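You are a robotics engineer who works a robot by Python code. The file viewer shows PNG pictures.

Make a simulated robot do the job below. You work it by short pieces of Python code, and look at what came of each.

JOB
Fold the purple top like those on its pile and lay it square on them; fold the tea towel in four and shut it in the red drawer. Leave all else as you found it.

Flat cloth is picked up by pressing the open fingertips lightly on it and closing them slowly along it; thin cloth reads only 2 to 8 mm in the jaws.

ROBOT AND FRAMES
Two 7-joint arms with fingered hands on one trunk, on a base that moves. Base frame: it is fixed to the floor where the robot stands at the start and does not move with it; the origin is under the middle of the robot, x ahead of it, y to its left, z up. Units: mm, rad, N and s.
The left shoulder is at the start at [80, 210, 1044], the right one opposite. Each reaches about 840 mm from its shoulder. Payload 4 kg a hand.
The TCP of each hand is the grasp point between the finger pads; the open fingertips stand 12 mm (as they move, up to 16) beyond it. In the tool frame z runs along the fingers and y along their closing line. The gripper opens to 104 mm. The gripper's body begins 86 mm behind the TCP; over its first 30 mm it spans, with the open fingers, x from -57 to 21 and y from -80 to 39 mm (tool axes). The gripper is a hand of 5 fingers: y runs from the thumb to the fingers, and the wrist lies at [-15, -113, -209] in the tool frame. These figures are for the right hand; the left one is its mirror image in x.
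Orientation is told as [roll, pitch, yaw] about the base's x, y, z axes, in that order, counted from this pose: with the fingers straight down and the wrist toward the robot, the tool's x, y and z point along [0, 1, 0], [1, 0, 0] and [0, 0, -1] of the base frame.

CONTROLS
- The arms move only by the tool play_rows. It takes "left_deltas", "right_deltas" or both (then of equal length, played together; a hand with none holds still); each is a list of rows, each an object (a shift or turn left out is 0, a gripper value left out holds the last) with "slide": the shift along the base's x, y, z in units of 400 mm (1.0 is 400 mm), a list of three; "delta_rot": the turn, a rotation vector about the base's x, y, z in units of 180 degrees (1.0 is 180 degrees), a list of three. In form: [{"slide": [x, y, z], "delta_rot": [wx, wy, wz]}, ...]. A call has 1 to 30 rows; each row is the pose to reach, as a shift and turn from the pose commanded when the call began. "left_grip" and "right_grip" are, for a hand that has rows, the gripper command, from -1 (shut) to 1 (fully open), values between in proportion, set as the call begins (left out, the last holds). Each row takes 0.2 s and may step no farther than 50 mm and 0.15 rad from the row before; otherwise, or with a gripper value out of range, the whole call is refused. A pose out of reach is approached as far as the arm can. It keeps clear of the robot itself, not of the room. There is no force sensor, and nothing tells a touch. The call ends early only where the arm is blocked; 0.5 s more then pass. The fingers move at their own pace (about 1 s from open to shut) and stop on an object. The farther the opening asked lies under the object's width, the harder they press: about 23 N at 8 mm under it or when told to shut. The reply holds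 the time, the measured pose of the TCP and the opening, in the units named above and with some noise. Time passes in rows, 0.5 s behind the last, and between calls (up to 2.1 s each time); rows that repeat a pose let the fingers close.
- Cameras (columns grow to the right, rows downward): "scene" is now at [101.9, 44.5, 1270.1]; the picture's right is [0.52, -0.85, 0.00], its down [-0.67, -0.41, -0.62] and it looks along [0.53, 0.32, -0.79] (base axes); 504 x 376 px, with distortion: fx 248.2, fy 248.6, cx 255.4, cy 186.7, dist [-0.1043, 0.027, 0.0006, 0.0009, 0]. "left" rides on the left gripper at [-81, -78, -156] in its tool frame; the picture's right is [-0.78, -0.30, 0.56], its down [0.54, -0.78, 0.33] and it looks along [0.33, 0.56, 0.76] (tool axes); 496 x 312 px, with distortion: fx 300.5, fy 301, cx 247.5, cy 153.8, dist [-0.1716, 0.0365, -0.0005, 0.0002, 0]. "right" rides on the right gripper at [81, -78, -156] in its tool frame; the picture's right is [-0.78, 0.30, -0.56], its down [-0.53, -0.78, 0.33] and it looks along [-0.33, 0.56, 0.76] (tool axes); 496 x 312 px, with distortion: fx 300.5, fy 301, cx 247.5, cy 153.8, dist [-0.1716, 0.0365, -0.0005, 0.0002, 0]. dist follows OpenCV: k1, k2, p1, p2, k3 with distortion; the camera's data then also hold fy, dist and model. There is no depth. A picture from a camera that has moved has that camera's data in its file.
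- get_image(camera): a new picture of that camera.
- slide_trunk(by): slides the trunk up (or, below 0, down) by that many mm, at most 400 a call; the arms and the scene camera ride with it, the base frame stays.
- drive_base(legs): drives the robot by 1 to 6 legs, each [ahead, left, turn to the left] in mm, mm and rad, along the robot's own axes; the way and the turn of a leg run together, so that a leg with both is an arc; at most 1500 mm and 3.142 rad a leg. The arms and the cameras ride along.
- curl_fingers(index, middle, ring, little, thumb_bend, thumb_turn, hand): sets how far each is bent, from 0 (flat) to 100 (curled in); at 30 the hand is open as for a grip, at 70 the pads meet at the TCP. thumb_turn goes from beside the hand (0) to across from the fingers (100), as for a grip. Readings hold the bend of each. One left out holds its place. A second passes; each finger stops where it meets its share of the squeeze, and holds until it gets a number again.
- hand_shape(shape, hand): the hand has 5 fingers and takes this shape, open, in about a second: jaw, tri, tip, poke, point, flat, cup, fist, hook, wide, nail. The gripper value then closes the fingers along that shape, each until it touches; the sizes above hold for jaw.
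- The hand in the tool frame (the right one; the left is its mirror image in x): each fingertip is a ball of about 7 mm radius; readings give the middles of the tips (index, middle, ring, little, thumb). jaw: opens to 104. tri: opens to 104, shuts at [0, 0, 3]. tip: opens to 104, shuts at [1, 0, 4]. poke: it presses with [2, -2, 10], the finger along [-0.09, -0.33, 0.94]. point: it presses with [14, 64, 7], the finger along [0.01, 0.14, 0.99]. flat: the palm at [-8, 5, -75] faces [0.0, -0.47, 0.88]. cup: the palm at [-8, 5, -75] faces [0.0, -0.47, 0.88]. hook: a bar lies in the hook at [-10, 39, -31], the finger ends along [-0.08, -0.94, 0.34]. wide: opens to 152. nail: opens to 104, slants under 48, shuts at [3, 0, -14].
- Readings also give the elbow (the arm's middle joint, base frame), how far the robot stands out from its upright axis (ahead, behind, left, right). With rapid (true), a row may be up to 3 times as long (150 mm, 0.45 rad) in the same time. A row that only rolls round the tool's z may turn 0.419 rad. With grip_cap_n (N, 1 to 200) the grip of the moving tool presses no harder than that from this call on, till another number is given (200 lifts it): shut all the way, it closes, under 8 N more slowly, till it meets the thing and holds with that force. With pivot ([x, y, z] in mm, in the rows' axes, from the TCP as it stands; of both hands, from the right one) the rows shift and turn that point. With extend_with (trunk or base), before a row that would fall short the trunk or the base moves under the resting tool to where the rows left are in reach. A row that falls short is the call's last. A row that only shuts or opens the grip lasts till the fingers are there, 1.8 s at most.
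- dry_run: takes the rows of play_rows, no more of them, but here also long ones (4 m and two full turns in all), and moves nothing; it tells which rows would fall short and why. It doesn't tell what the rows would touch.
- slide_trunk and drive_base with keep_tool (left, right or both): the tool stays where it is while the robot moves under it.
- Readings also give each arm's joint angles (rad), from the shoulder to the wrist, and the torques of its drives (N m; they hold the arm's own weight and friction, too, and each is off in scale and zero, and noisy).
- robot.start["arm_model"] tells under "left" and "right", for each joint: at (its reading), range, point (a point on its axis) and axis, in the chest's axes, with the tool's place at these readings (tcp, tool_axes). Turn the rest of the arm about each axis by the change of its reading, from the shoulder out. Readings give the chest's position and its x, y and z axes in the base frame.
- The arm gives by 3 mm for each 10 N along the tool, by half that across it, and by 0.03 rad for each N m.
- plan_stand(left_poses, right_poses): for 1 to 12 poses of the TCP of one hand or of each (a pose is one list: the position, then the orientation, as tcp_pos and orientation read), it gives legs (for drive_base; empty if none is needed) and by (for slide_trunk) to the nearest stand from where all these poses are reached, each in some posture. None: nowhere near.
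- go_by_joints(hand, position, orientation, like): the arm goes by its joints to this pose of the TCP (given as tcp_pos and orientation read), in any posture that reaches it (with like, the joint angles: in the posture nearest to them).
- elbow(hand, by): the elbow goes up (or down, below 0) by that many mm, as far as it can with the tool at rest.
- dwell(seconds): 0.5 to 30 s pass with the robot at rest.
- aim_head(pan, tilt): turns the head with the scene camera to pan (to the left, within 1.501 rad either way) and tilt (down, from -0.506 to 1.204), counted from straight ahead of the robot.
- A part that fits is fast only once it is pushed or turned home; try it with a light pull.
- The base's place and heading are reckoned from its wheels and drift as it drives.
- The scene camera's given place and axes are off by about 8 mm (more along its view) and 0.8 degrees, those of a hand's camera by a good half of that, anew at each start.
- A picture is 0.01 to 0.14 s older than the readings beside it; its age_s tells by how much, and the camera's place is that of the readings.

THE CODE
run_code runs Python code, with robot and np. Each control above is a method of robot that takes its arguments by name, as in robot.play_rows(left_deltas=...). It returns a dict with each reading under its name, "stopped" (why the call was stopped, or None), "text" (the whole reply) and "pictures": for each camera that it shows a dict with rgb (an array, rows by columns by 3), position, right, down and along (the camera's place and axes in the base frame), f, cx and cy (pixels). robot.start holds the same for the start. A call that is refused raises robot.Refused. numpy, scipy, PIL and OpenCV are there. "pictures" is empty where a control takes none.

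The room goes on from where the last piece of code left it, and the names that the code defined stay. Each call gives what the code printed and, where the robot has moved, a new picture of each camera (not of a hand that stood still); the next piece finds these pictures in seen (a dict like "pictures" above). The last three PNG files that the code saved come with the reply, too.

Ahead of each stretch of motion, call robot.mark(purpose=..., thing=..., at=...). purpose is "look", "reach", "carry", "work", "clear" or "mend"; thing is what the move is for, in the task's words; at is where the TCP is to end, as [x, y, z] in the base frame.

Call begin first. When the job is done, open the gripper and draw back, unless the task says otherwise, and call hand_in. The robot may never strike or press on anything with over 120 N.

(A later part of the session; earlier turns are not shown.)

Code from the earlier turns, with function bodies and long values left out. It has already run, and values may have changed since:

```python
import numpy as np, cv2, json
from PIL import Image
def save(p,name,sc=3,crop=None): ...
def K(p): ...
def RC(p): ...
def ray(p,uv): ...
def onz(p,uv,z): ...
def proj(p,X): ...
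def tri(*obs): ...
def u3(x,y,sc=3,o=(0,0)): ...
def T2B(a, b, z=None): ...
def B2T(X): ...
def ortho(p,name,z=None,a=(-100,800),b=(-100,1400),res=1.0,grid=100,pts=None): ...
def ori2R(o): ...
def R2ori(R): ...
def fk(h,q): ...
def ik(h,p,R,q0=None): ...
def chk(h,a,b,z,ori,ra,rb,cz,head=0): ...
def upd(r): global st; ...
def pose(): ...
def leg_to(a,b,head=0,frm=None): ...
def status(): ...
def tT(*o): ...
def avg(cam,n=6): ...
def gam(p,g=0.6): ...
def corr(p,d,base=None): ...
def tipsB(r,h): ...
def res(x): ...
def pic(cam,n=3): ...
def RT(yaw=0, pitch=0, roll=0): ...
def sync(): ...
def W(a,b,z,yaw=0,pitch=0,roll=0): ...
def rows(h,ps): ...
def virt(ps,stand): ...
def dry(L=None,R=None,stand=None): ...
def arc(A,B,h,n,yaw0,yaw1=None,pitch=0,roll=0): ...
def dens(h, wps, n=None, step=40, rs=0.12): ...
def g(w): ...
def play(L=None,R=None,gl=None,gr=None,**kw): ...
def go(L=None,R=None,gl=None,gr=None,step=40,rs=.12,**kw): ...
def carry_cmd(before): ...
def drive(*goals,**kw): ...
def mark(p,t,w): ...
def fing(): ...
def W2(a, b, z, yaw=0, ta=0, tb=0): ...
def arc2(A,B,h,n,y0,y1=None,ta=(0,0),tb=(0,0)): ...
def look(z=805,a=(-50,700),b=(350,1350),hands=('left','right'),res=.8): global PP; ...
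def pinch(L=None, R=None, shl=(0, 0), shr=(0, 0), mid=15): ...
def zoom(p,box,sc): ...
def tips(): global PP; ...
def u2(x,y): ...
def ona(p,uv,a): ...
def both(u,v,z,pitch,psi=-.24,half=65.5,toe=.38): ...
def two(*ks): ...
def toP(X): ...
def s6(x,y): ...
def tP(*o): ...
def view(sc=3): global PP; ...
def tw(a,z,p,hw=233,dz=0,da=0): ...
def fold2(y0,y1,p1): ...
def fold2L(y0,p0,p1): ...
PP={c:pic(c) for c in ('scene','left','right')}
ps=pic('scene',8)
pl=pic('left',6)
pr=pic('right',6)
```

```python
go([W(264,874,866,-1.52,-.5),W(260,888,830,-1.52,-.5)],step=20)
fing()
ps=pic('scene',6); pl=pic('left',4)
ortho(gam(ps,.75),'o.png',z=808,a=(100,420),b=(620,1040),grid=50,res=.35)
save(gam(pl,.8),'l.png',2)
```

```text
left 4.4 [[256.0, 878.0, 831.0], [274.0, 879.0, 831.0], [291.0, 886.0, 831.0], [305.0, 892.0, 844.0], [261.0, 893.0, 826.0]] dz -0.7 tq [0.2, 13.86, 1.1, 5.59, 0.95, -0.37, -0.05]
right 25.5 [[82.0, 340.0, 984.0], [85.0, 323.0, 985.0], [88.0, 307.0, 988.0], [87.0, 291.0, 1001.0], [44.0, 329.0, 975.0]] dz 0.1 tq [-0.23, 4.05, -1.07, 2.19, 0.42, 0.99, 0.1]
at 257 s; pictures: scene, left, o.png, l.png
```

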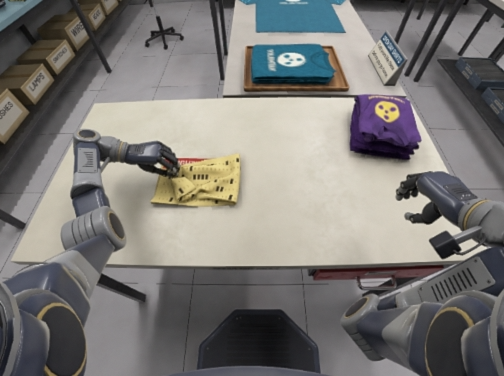

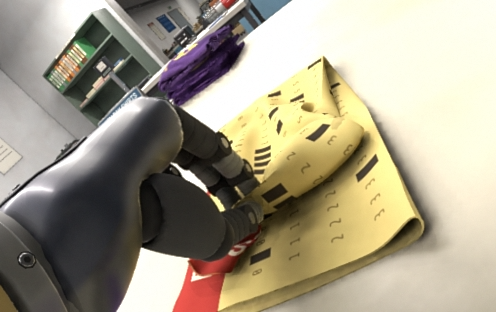

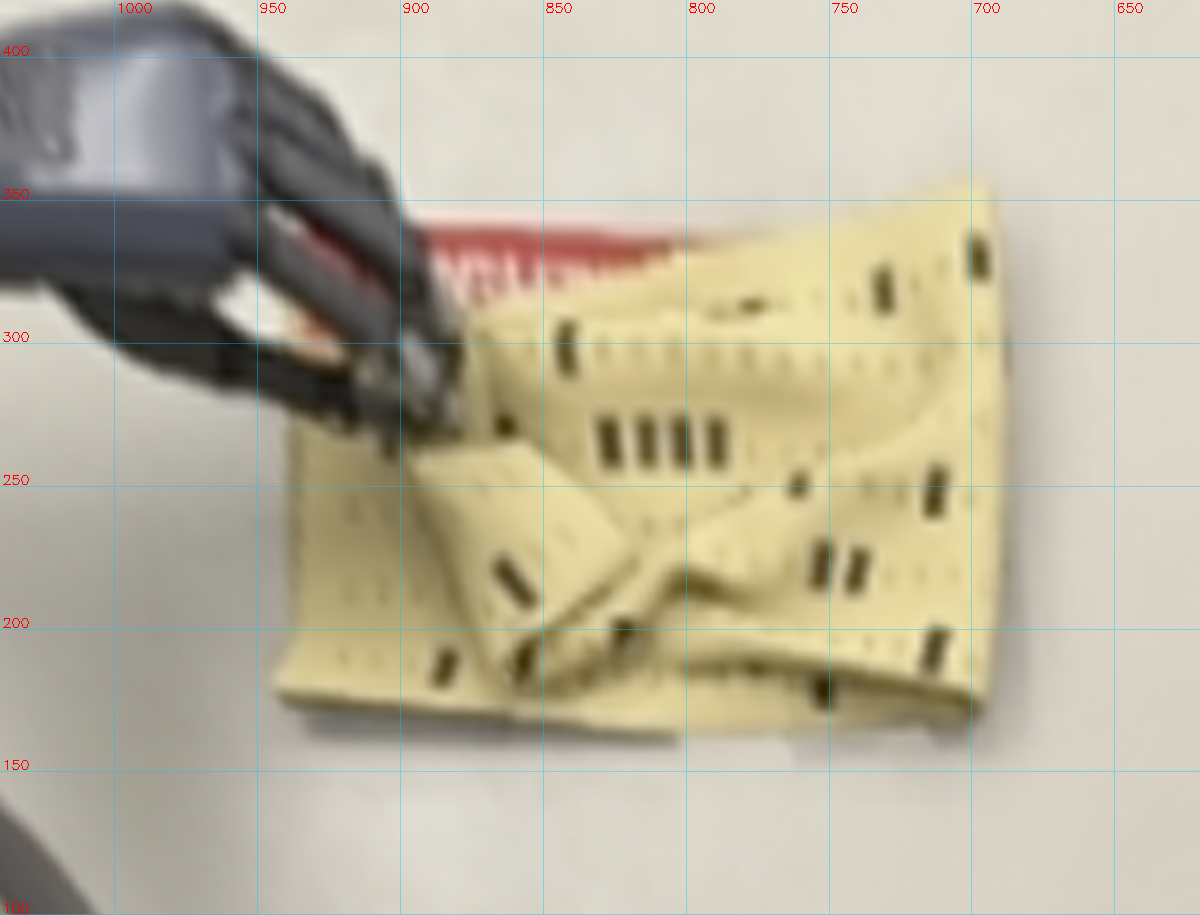

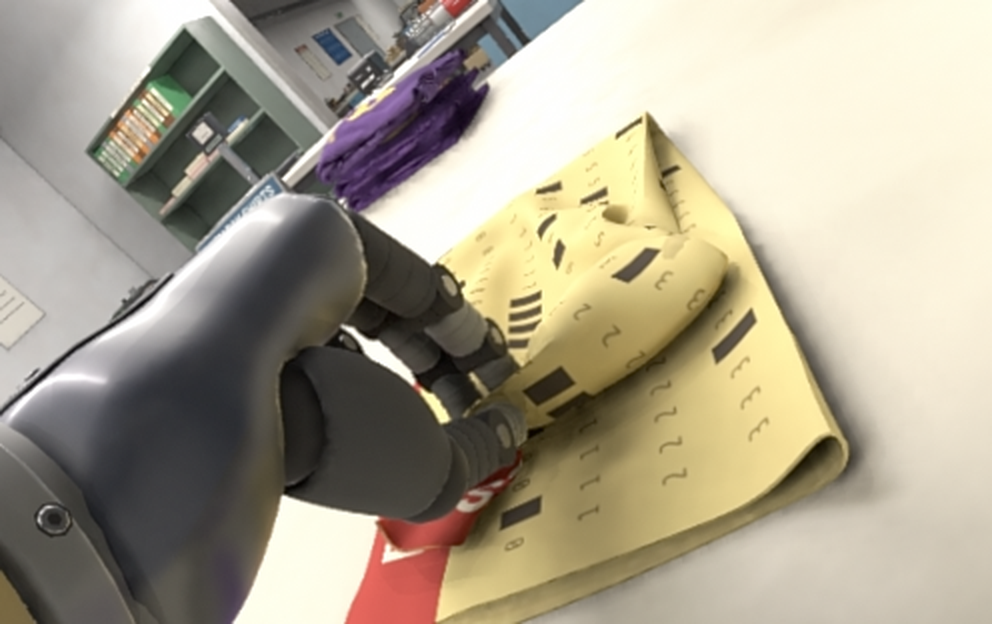

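```python
mark('clear','tea towel',W(250,960,900))
play([W(260,890,832,-1.52,-.5)]*2,gl=30)
go([W(260,915,848,-1.52,-.45),W(255,950,885,-1.4,-.3),W(250,960,915,-1.3,-.2)],step=25)
ps=pic('scene',6); pl=pic('left',4)
ortho(gam(ps,.75),'o.png',z=808,a=(100,420),b=(620,1040),grid=50,res=.35)
save(gam(pl,.8),'l.png',2)
```

```text
at 259 s; pictures: scene, left, o.png, l.png
```

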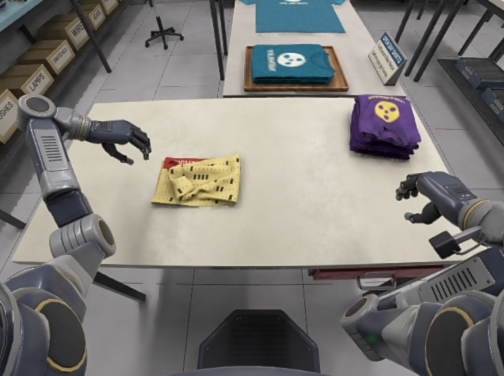

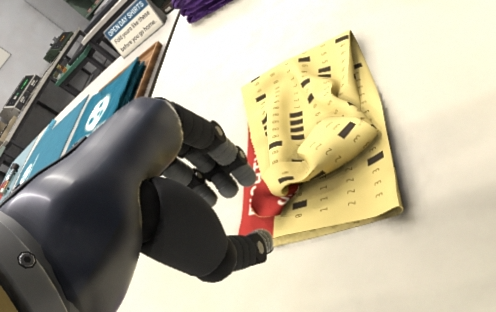

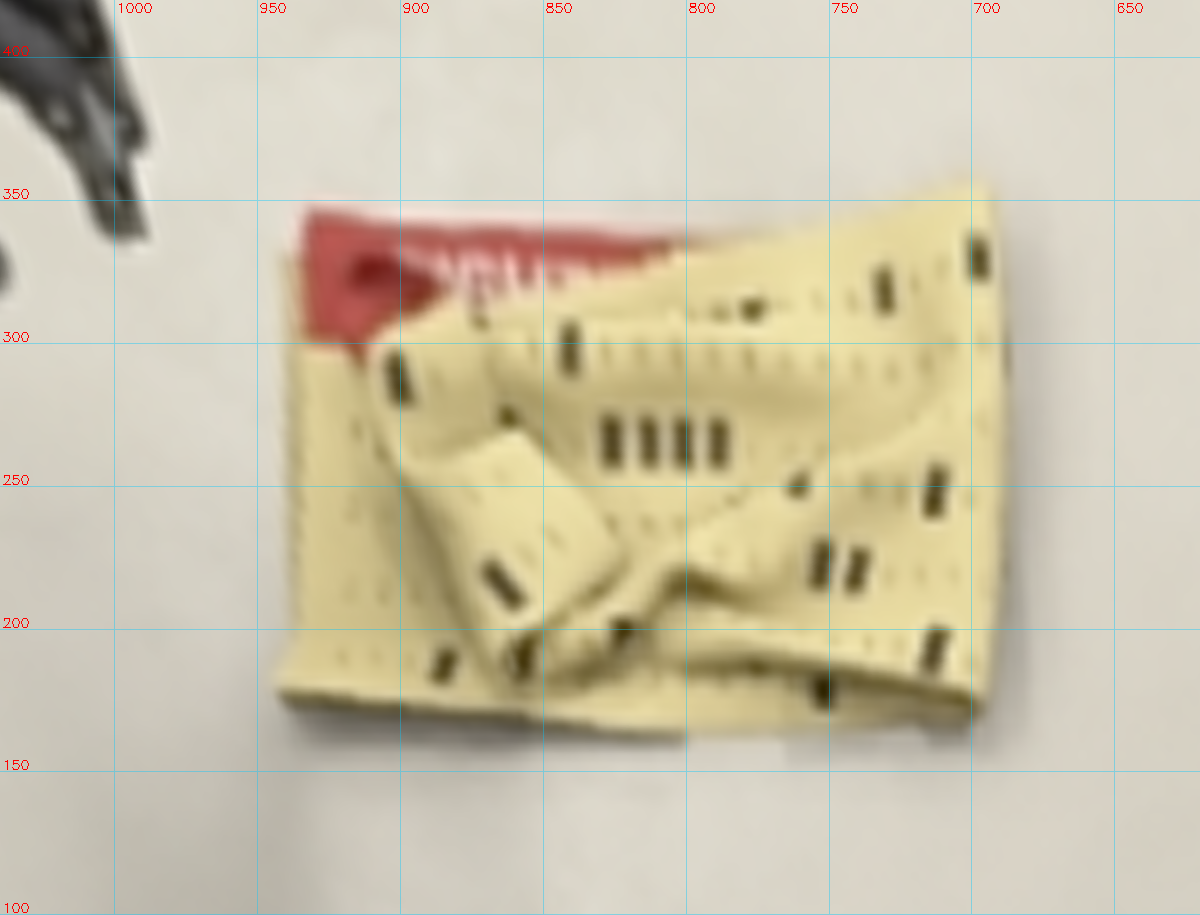

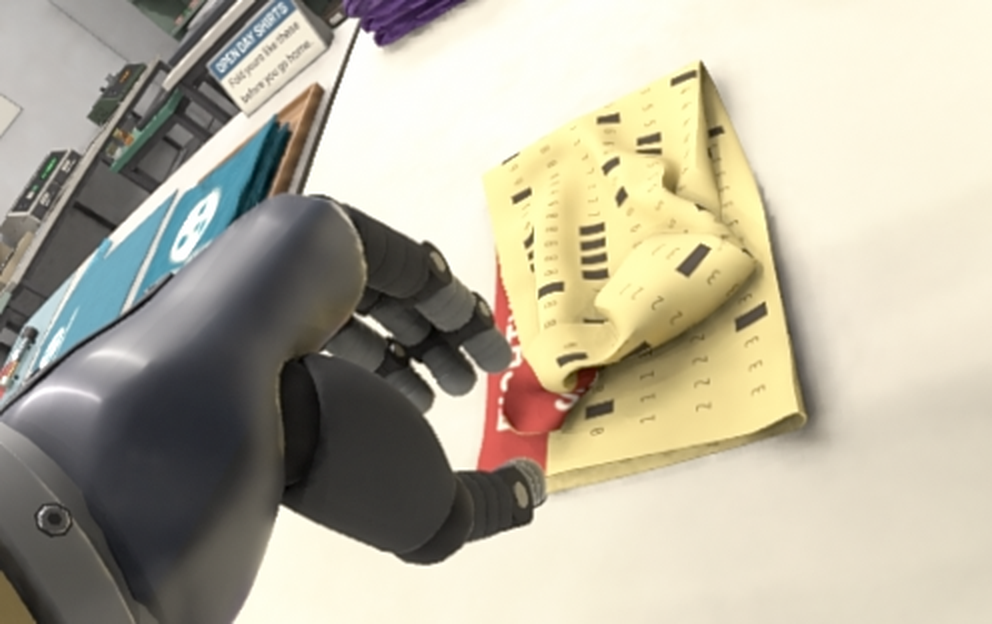

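```python
ps=pic('scene',10); pl=pic('left',10)
im=(gam(pl,1.2)['rgb']).astype(np.uint8)[20:260,225:415]
Image.fromarray(cv2.resize(im,None,fx=5,fy=5,interpolation=cv2.INTER_CUBIC)).save('l.png')
im=(gam(ps,1.2)['rgb']).astype(np.uint8)[145:215,145:250]
Image.fromarray(cv2.resize(im,None,fx=13,fy=13,interpolation=cv2.INTER_LANCZOS4)).save('a.png')
status()
```

```text
t 258.9 robot [-282.318  636.716    0.   ] chest z 1184.2 out [598.0, 270.0, 530.0, 393.0]
left [253.  959.2 915.3] [ 0.001 -0.2   -1.296] w 29.5 elb [-15. 968. 980.] q [ 0.58  0.9  -0.04  1.    0.94 -1.98 -1.48]
right [ 62.9 331.1 983.6] [-0.008 -0.25   0.142] w 25.5 elb [-150.  415.  891.] q [ 0.39  0.24  0.53  2.43  0.72 -2.01 -0.56]
at 259 s; pictures: l.png, a.png
```

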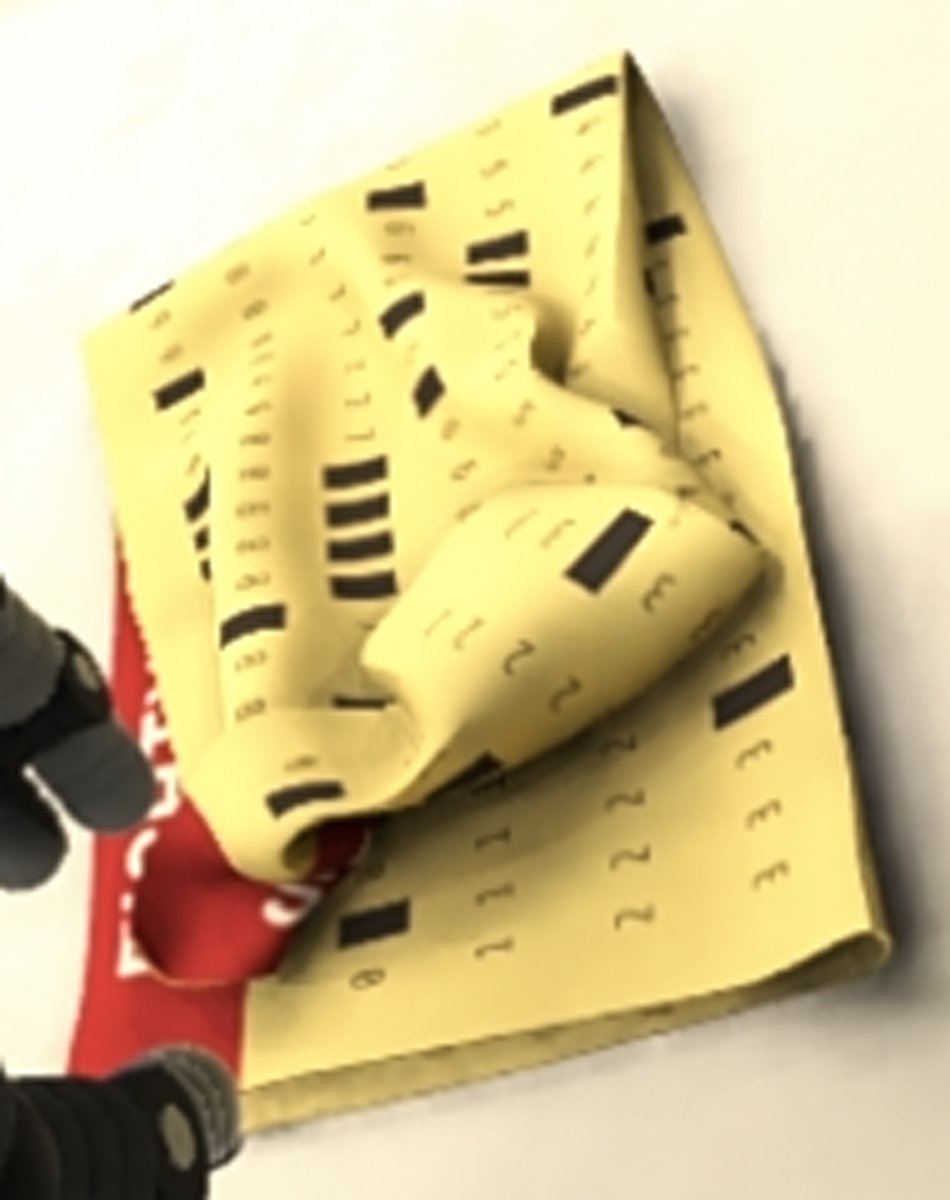

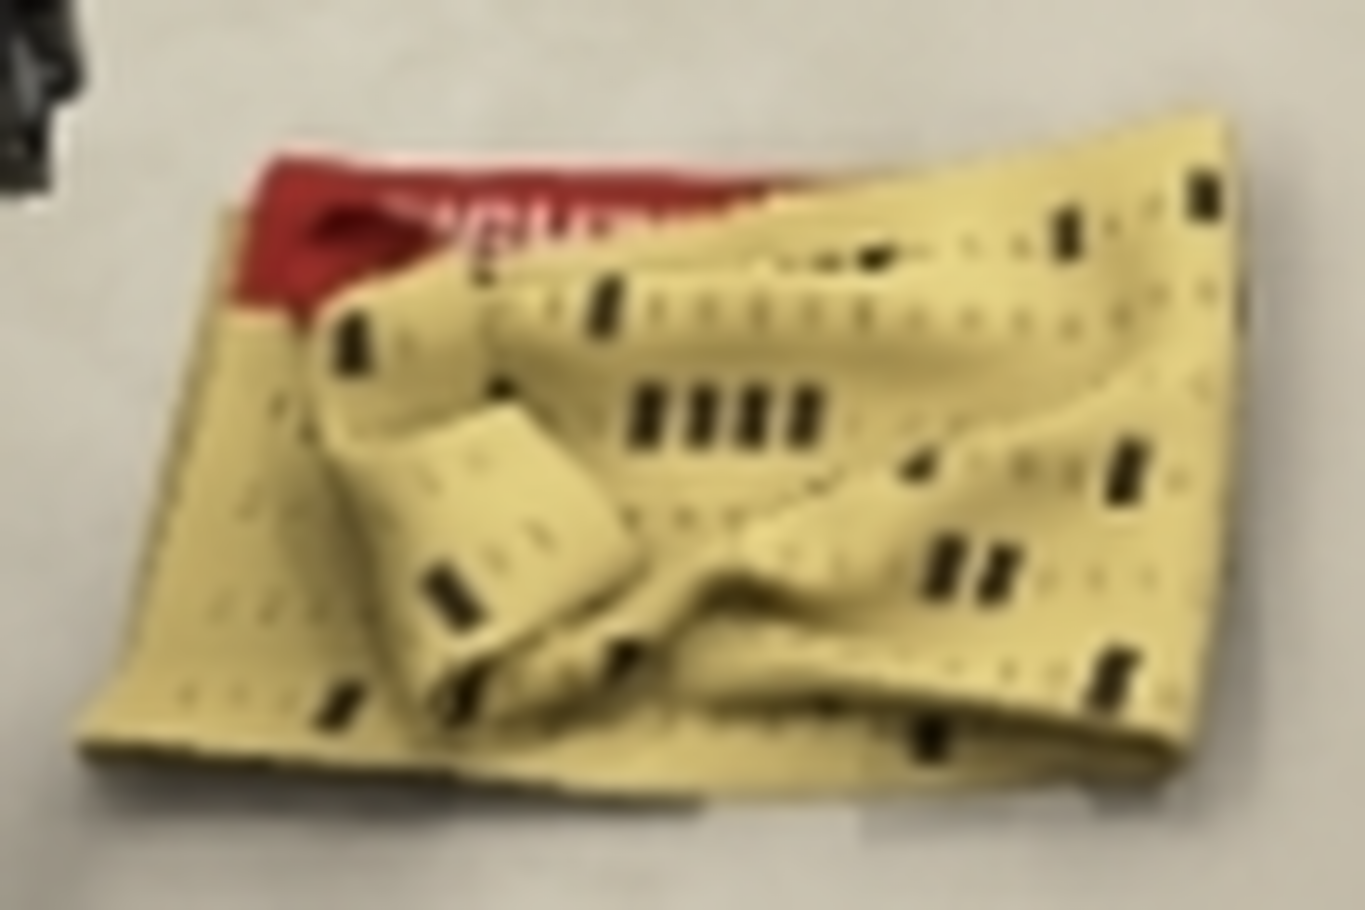

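```python
S_=lambda x,y:(145+(x+.5)/13-.5,145+(y+.5)/13-.5); L_=lambda x,y:(225+(x+.5)/5-.5,20+(y+.5)/5-.5)
for n,s,l in [('tip',(640,550),(505,490)),('v2',(515,405),(365,665)),('punch3',(452,597),(610,550)),('hinge near',(425,700),(778,570)),('p8',(352,343),(305,797)),('p7',(648,415),(362,586)),('p7b',(803,415),(356,472)),('lowpunch',(340,705),(753,692)),('cornerL',(80,748),(888,942)),('cornerR',(1190,755),(628,55))]:
    print(n,tT((ps,S_(*s)),(pl,L_(*l))))
```

```text
tip (array([226.3, 820.4, 814.4]), array([2.4, 2.4]))
v2 (array([263. , 854.4, 818. ]), array([1.1, 1.1]))
punch3 (array([204.1, 856.6, 827.5]), array([1.1, 1.1]))
hinge near (array([180.4, 863.3, 815.9]), array([3., 3.]))
p8 (array([271.4, 890.8, 831.3]), array([1.1, 1.1]))
p7 (array([266.5, 825.5, 809.1]), array([1.4, 1.4]))
p7b (array([266.5, 789.1, 808.1]), array([1.2, 1.2]))
lowpunch (array([188.1, 884.6, 808.1]), array([0.9, 0.9]))
cornerL (array([175.5, 940.2, 811.3]), array([0.8, 0.8]))
cornerR (array([173. , 694. , 813.4]), array([2.6, 2.6]))
at 259 s; pictures: none, as the robot has not moved
```

```python
Lw=[W(215,1000,915,-.8,-.1),W(180,1020,900,-.4,0)]
Rw=[W(130,520,975,.7,-.15),W(205,740,925,1.3,0),W(226,832,860,1.45,0)]
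t=dry(Lw+[Lw[-1]]*2,Rw+[W(226,834,820,1.45,0)]); print(t[:300])
```

```text
every row is in reach
left fingertips at the last pose, as now bent (base frame): [[455.0, 1094.0, 896.0], [457.0, 1110.0, 896.0], [459.0, 1127.0, 899.0], [462.0, 1141.0, 912.0], [411.0, 1105.0, 897.0]]
right fingertips at the last pose, as now bent (base frame): [[522.0, 955.0, 816.0], [538.0, 958.
at 259 s; pictures: scene
```

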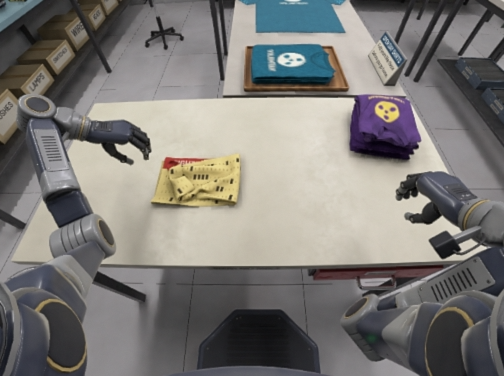

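```python
mark('mend','tea towel',W(226,834,820))
go(Lw,Rw,gl=30,gr=30,step=45,rs=.14)
fing()
pr=pic('right',6); pl2=pic('left',4)
save(gam(pr,1.0),'r.png',3); save(gam(pl2,1.0),'l.png',2)
```

```text
left 29.5 [[198.0, 1007.0, 895.0], [205.0, 1023.0, 896.0], [211.0, 1039.0, 898.0], [219.0, 1050.0, 911.0], [159.0, 1031.0, 897.0]] dz -0.5 tq [-0.21, 10.66, 0.92, 4.79, 0.68, 0.52, -0.15]
right 30.1 [[223.0, 855.0, 857.0], [239.0, 853.0, 857.0], [257.0, 852.0, 861.0], [271.0, 852.0, 873.0], [223.0, 809.0, 858.0]] dz 0.8 tq [0.47, 13.91, 0.68, 5.09, 0.56, 0.53, 0.12]
at 262 s; pictures: scene, right, left, r.png, l.png
```

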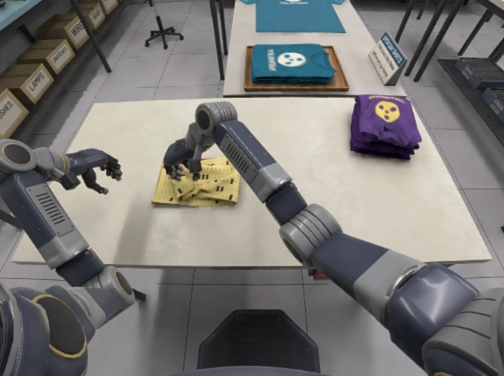

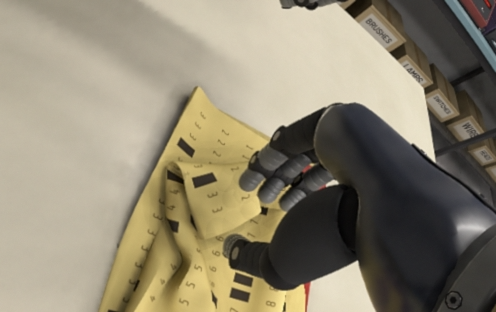

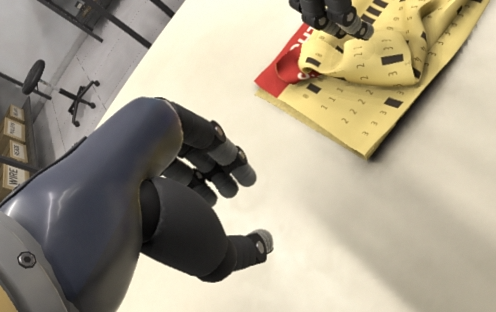

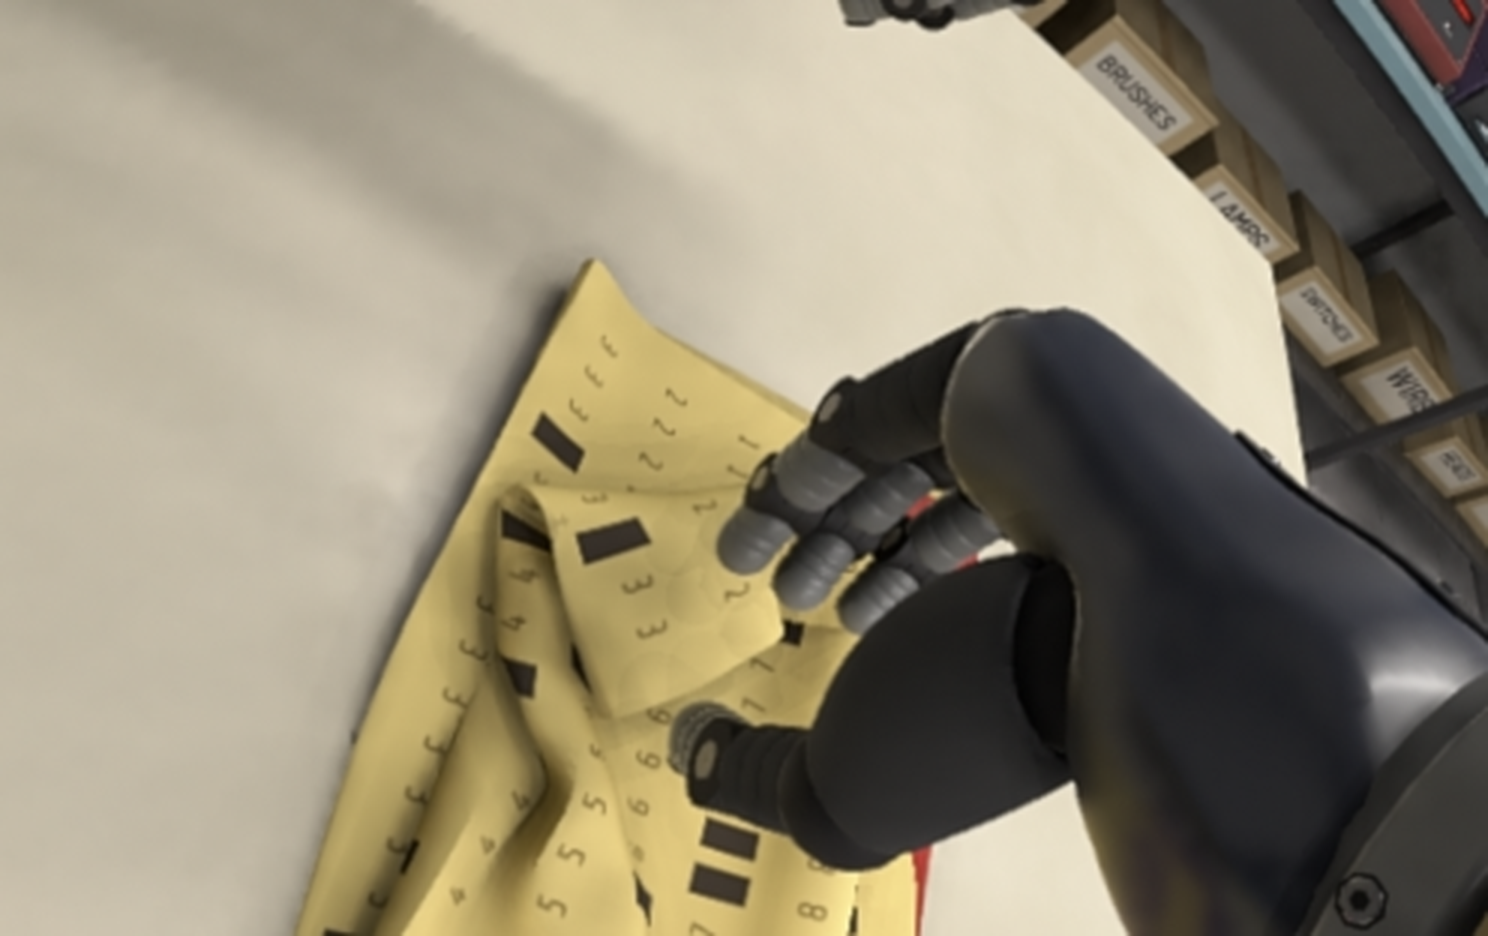

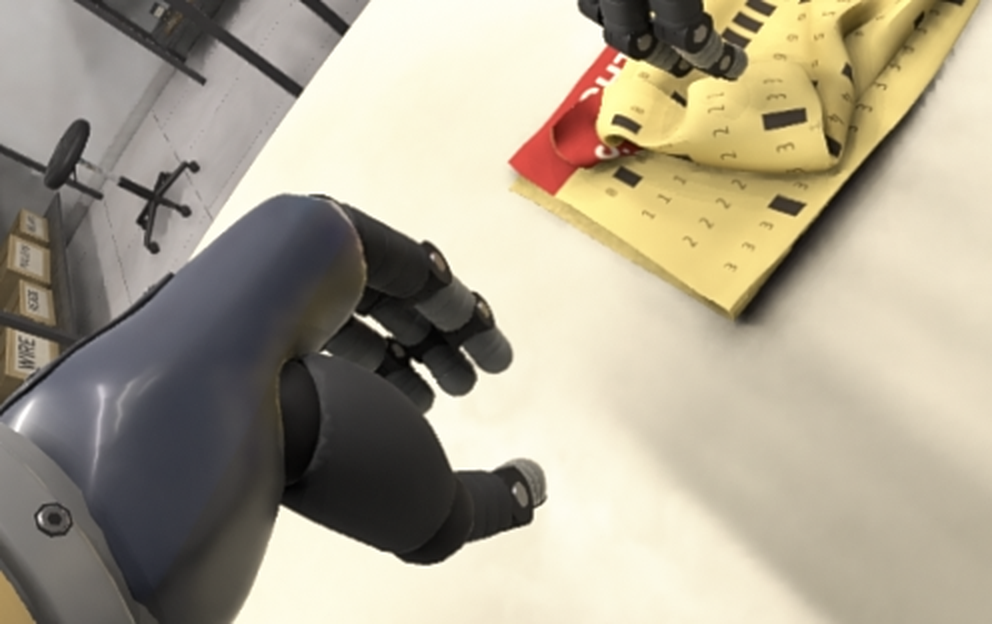

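```python
print(tT((pr,u3(612,718)),(ps,S_(640,550)))); print(tT((pr,u3(613,540)),(pl2,u2(785,120))))
go(None,[W(228,833,835,1.45,0),W(228,833,819,1.45,0)],step=15)
fing()
pinch(R=True,shr=(0,8),mid=14)
go(None,[W(226,843,840,1.45,0),W(215,845,885,1.4,0)],step=18)
fing()
pr=pic('right',4); pl2=pic('left',4)
save(gam(pr,1.0),'r.png',2); save(gam(pl2,1.0),'l.png',4,crop=(200,0,496,200))
```

```text
(array([215.7, 816. , 826.1]), array([1., 1.]))
(array([203. , 856.2, 826.4]), array([0.2, 0.2]))
left 29.5 [[198.0, 1007.0, 895.0], [205.0, 1023.0, 895.0], [211.0, 1039.0, 898.0], [219.0, 1050.0, 911.0], [159.0, 1031.0, 897.0]] dz -0.6 tq [0.02, 10.11, 1.09, 5.0, 0.65, 0.6, -0.1]
right 30.1 [[226.0, 855.0, 815.0], [243.0, 853.0, 816.0], [260.0, 852.0, 819.0], [274.0, 852.0, 832.0], [226.0, 809.0, 817.0]] dz 0.3 tq [-0.07, 13.93, 0.53, 4.85, 0.54, 0.65, 0.15]
left 29.5 [[198.0, 1007.0, 895.0], [205.0, 1023.0, 895.0], [211.0, 1039.0, 898.0], [219.0, 1050.0, 911.0], [159.0, 1031.0, 897.0]] dz -0.6 tq [-0.18, 10.26, 1.02, 4.85, 0.62, 0.64, -0.09]
right 0.0 [[209.0, 851.0, 881.0], [226.0, 845.0, 882.0], [243.0, 845.0, 885.0], [258.0, 845.0, 898.0], [215.0, 842.0, 884.0]] dz 0.3 tq [0.17, 14.07, 0.47, 4.96, 0.56, 0.62, 0.06]
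at 267 s; pictures: scene, right, r.png, l.png
```

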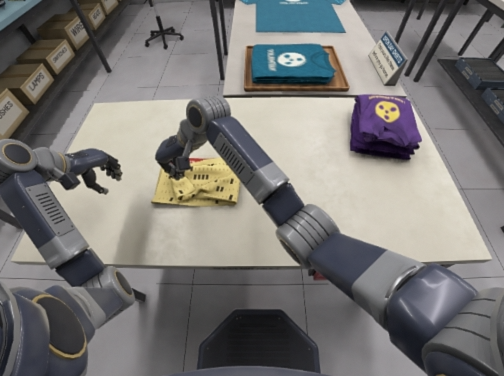

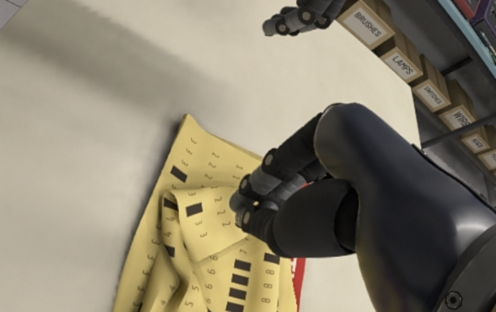

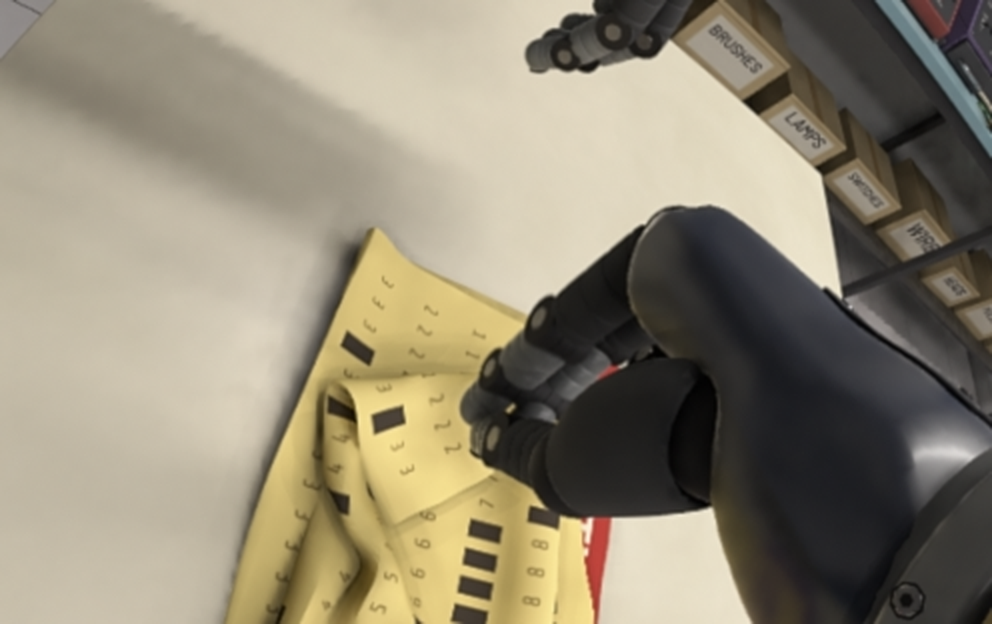

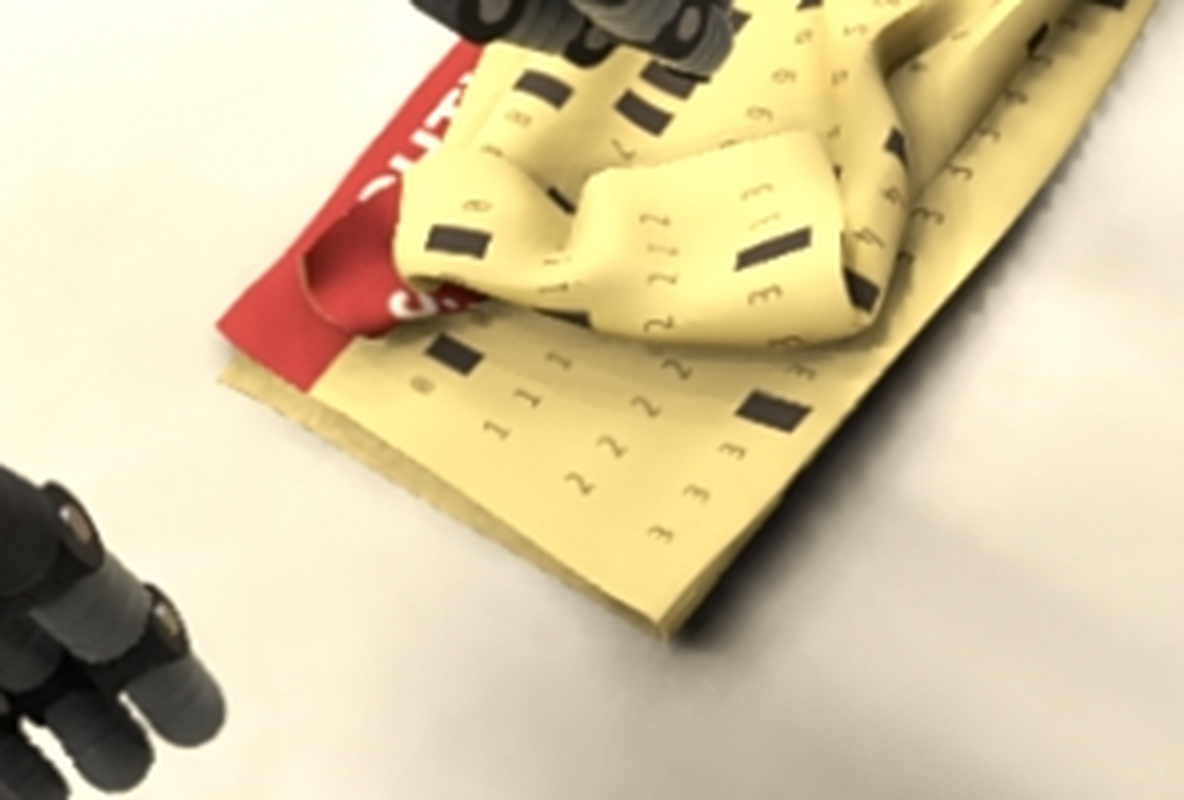

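```python
pr2=pic('right',8); pl2=pic('left',8)
im=(gam(pr2,1.0)['rgb']).astype(np.uint8)[170:312,140:290]
Image.fromarray(cv2.resize(im,None,fx=8,fy=8,interpolation=cv2.INTER_CUBIC)).save('r.png')
L4=lambda x,y:(200+(x+.5)/4-.5,(y+.5)/4-.5)
print('tip',tT((pr2,u2(393,524)),(pl2,L4(815,131))))
print('v2',tT((ps,S_(515,405)),(pl2,L4(595,175))))
print('punch',tT((pr2,u2(388,420)),(pl2,L4(773,248))))
print('3a',tT((pr2,u2(407,470)),(pl2,L4(758,192))))
print('2a',tT((pr2,u2(452,448)),(pl2,L4(655,218))))
print('5',tT((pr2,u2(390,577)),(pl2,L4(840,78))))
print('6',tT((pr2,u2(423,543)),(pl2,L4(760,115))))
print('6b',tT((pr2,u2(420,573)),(pl2,L4(785,77))))
```

```text
tip (array([218.6, 817.9, 810.5]), array([0.2, 0.2]))
v2 (array([258.9, 853.6, 819. ]), array([1.6, 1.6]))
punch (array([203.2, 855.6, 819.9]), array([0.7, 0.7]))
3a (array([218.9, 840.3, 813.4]), array([0.6, 0.6]))
2a (array([238. , 856. , 812.8]), array([0.9, 0.9]))
5 (array([224.6, 798. , 805.4]), array([0.1, 0.1]))
6 (array([237. , 814.8, 804.7]), array([0.4, 0.4]))
6b (array([237.6, 802.4, 805.4]), array([0., 0.]))
at 270 s; pictures: r.png
```

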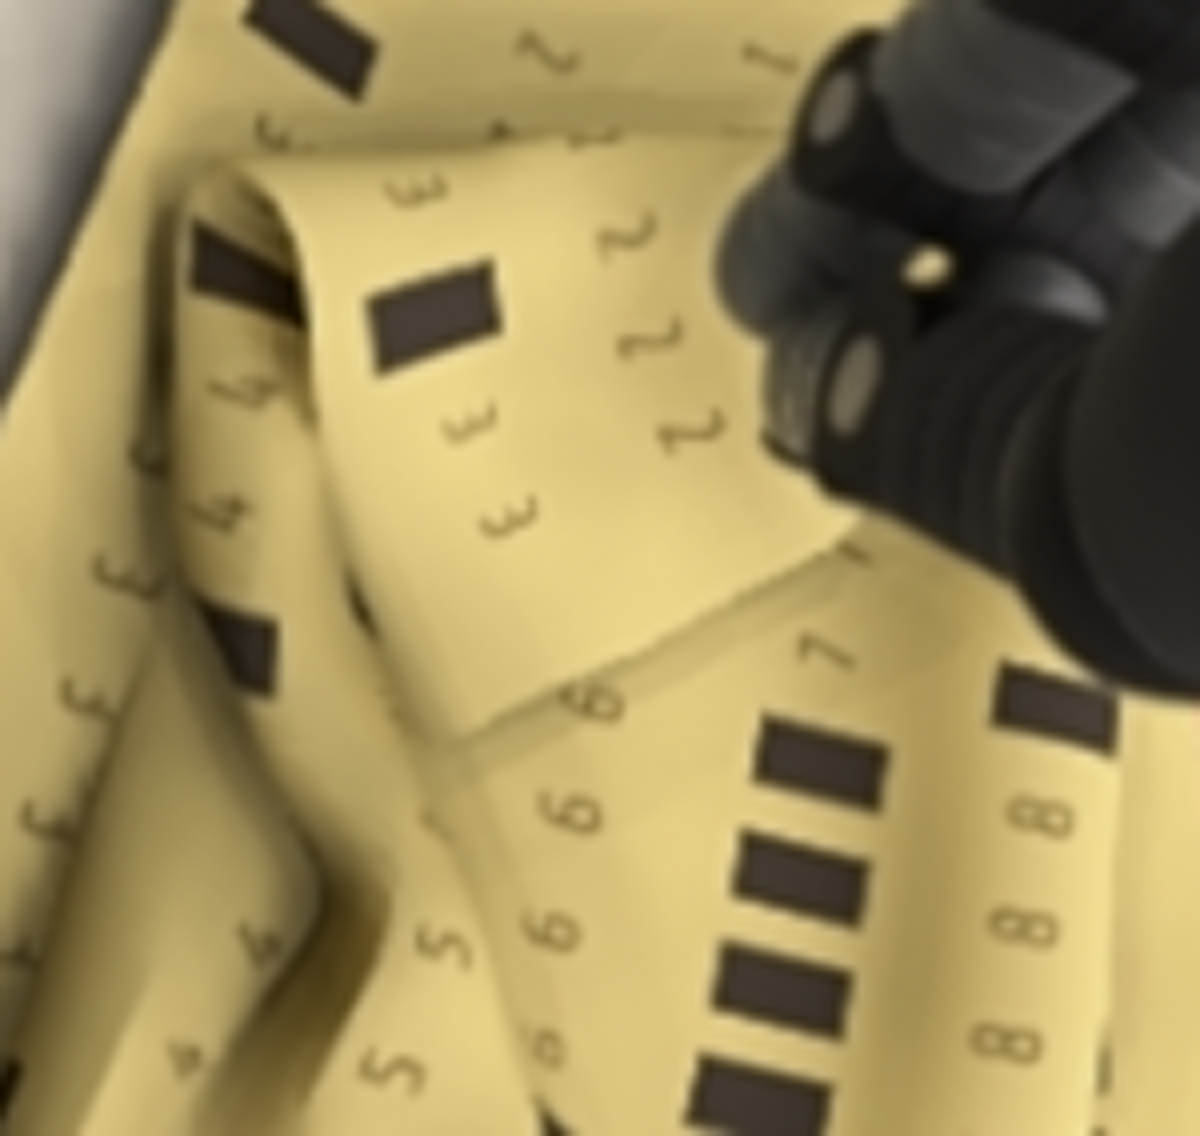

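```python
Rw=[W(224,836,850,1.65,0),W(226,835,825,1.7,0),W(226,835,812.5,1.7,0)]
t=dry(None,Rw); print(t[:200])
if t.startswith('every'):
    go(None,Rw,gr=30,step=14)
    fing()
    pinch(R=True,shr=(-2,12),mid=14)
    fing()
    go(None,[W(222,850,835,1.7,0),W(212,850,880,1.6,0)],step=16)
    fing()
    pr=pic('right',4); pl2=pic('left',4)
    save(gam(pr,1.0),'r.png',2); save(gam(pl2,1.0),'l.png',4,crop=(200,0,496,200))
```

```text
every row is in reach
right fingertips at the last pose, as now bent (base frame): [[523.0, 940.0, 807.0], [539.0, 945.0, 808.0], [555.0, 952.0, 813.0], [567.0, 960.0, 825.0], [532.0, 936.0, 809.0]]
left 29.5 [[198.0, 1007.0, 895.0], [205.0, 1024.0, 896.0], [211.0, 1039.0, 898.0], [219.0, 1050.0, 911.0], [159.0, 1031.0, 897.0]] dz -0.4 tq [0.23, 9.79, 1.02, 5.0, 0.61, 0.7, -0.14]
right 27.1 [[219.0, 858.0, 813.0], [236.0, 860.0, 813.0], [253.0, 862.0, 816.0], [267.0, 866.0, 828.0], [231.0, 813.0, 813.0]] dz 3.8 tq [-0.09, 11.53, -0.48, 2.75, -0.26, 0.28, -0.01]
left 29.5 [[198.0, 1007.0, 896.0], [205.0, 1024.0, 896.0], [211.0, 1039.0, 899.0], [219.0, 1050.0, 911.0], [159.0, 1031.0, 897.0]] dz -0.3 tq [0.0, 10.22, 1.06, 4.79, 0.64, 0.61, -0.09]
right 9.7 [[219.0, 856.0, 813.0], [237.0, 857.0, 814.0], [254.0, 858.0, 814.0], [267.0, 863.0, 828.0], [228.0, 841.0, 816.0]] dz 3.2 tq [-0.47, 12.98, -0.4, 3.84, 0.27, 0.36, 0.11]
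left 29.5 [[198.0, 1007.0, 895.0], [205.0, 1024.0, 896.0], [211.0, 1040.0, 898.0], [219.0, 1050.0, 911.0], [159.0, 1031.0, 897.0]] dz -0.4 tq [0.01, 10.16, 1.05, 4.82, 0.63, 0.65, -0.12]
right 3.7 [[207.0, 858.0, 877.0], [223.0, 856.0, 878.0], [241.0, 854.0, 881.0], [256.0, 855.0, 892.0], [213.0, 844.0, 880.0]] dz 0.9 tq [0.12, 14.92, 0.5, 4.88, 0.61, 0.46, 0.11]
at 277 s; pictures: scene, right, r.png, l.png
```

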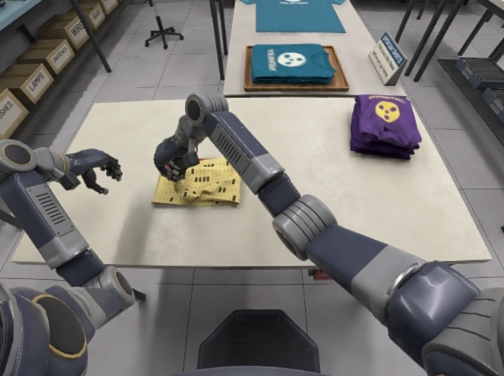

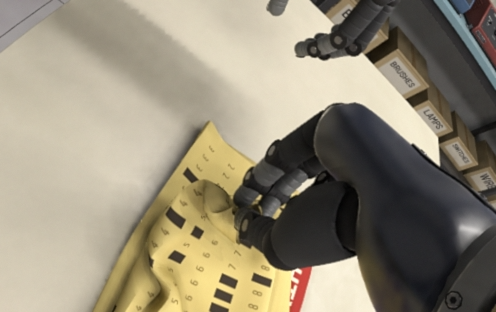

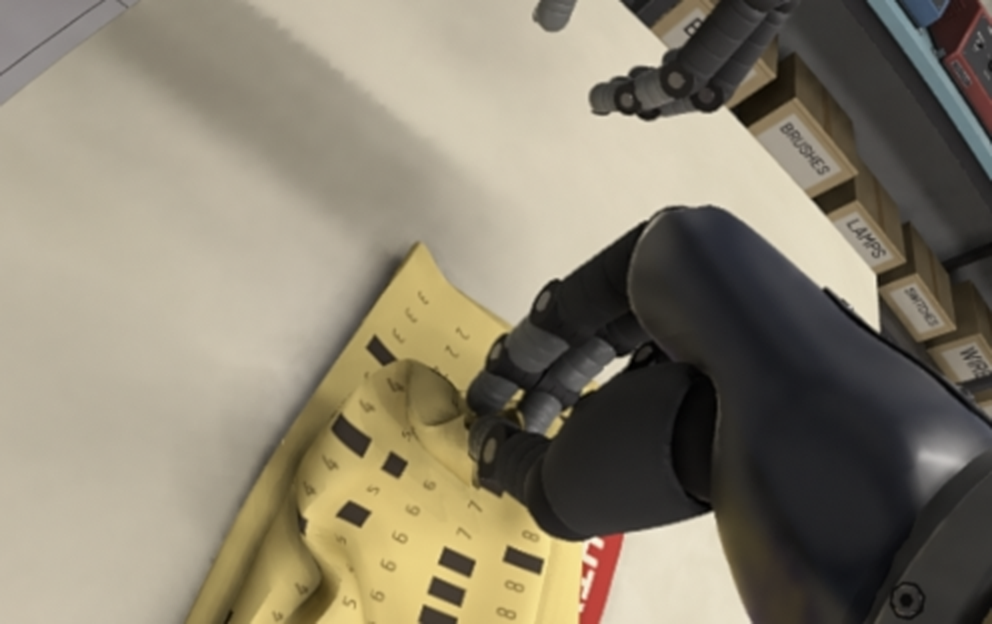

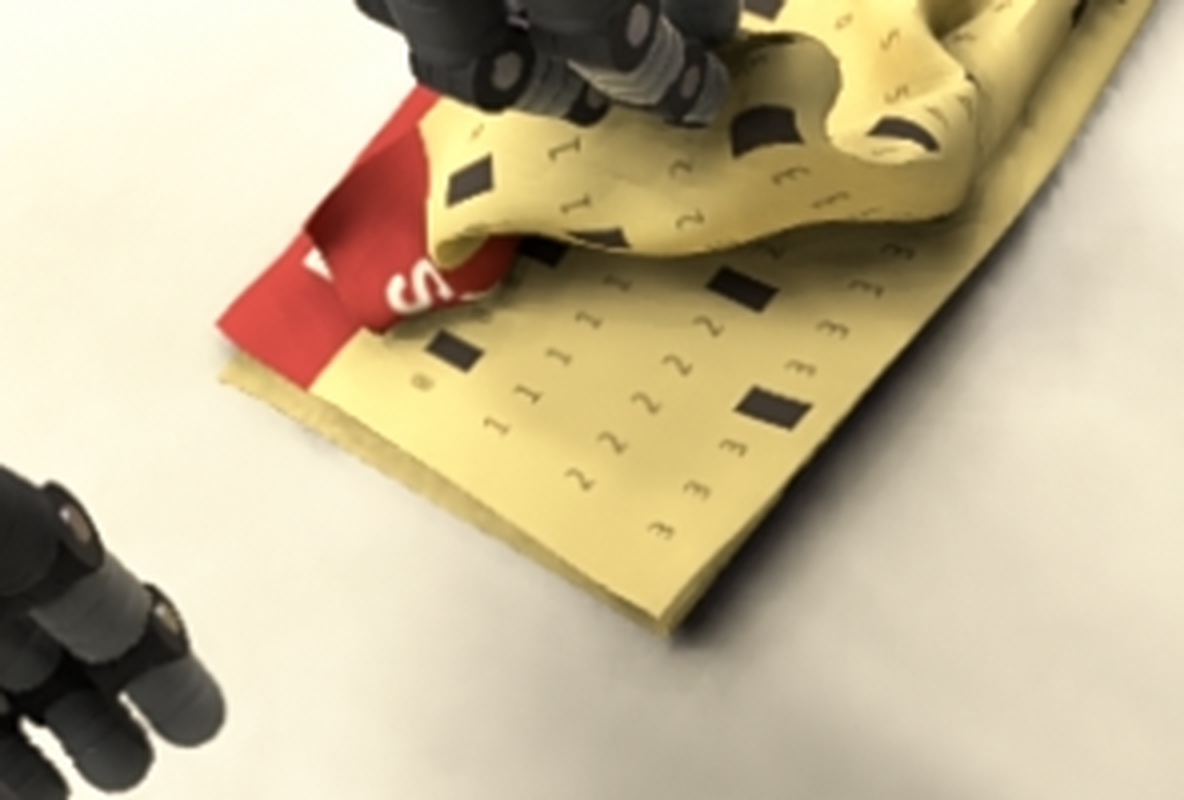

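```python
Rw=[W(195,830,940,1.5,0),W(182,770,1005,1.35,0),W(178,705,1030,1.2,0)]
t=dry(None,Rw); print(t[:200])
if t.startswith('every'):
    mark('mend','tea towel',Rw[-1])
    go(None,Rw,step=30)
    fing()
    PP={c:pic(c) for c in ('scene','left','right')}
    save(gam(PP['scene'],.8),'a.png',6,crop=(120,70,350,225))
    save(gam(PP['right'],1.0),'r.png',2); save(gam(PP['left'],1.0),'l.png',2)
```

```text
every row is in reach
right fingertips at the last pose, as now bent (base frame): [[516.0, 809.0, 1026.0], [533.0, 804.0, 1027.0], [550.0, 800.0, 1030.0], [565.0, 801.0, 1042.0], [521.0, 794.0, 1029.
left 29.5 [[198.0, 1007.0, 895.0], [205.0, 1024.0, 896.0], [211.0, 1039.0, 898.0], [219.0, 1050.0, 911.0], [159.0, 1031.0, 897.0]] dz -0.4 tq [0.24, 10.3, 1.14, 4.67, 0.64, 0.64, -0.14]
right 3.3 [[175.0, 716.0, 1025.0], [189.0, 708.0, 1025.0], [204.0, 697.0, 1028.0], [219.0, 694.0, 1040.0], [175.0, 701.0, 1027.0]] dz -1.4 tq [-0.54, 12.52, -0.14, 2.57, 0.19, 0.74, 0.17]
at 280 s; pictures: scene, right, a.png, r.png, l.png
```

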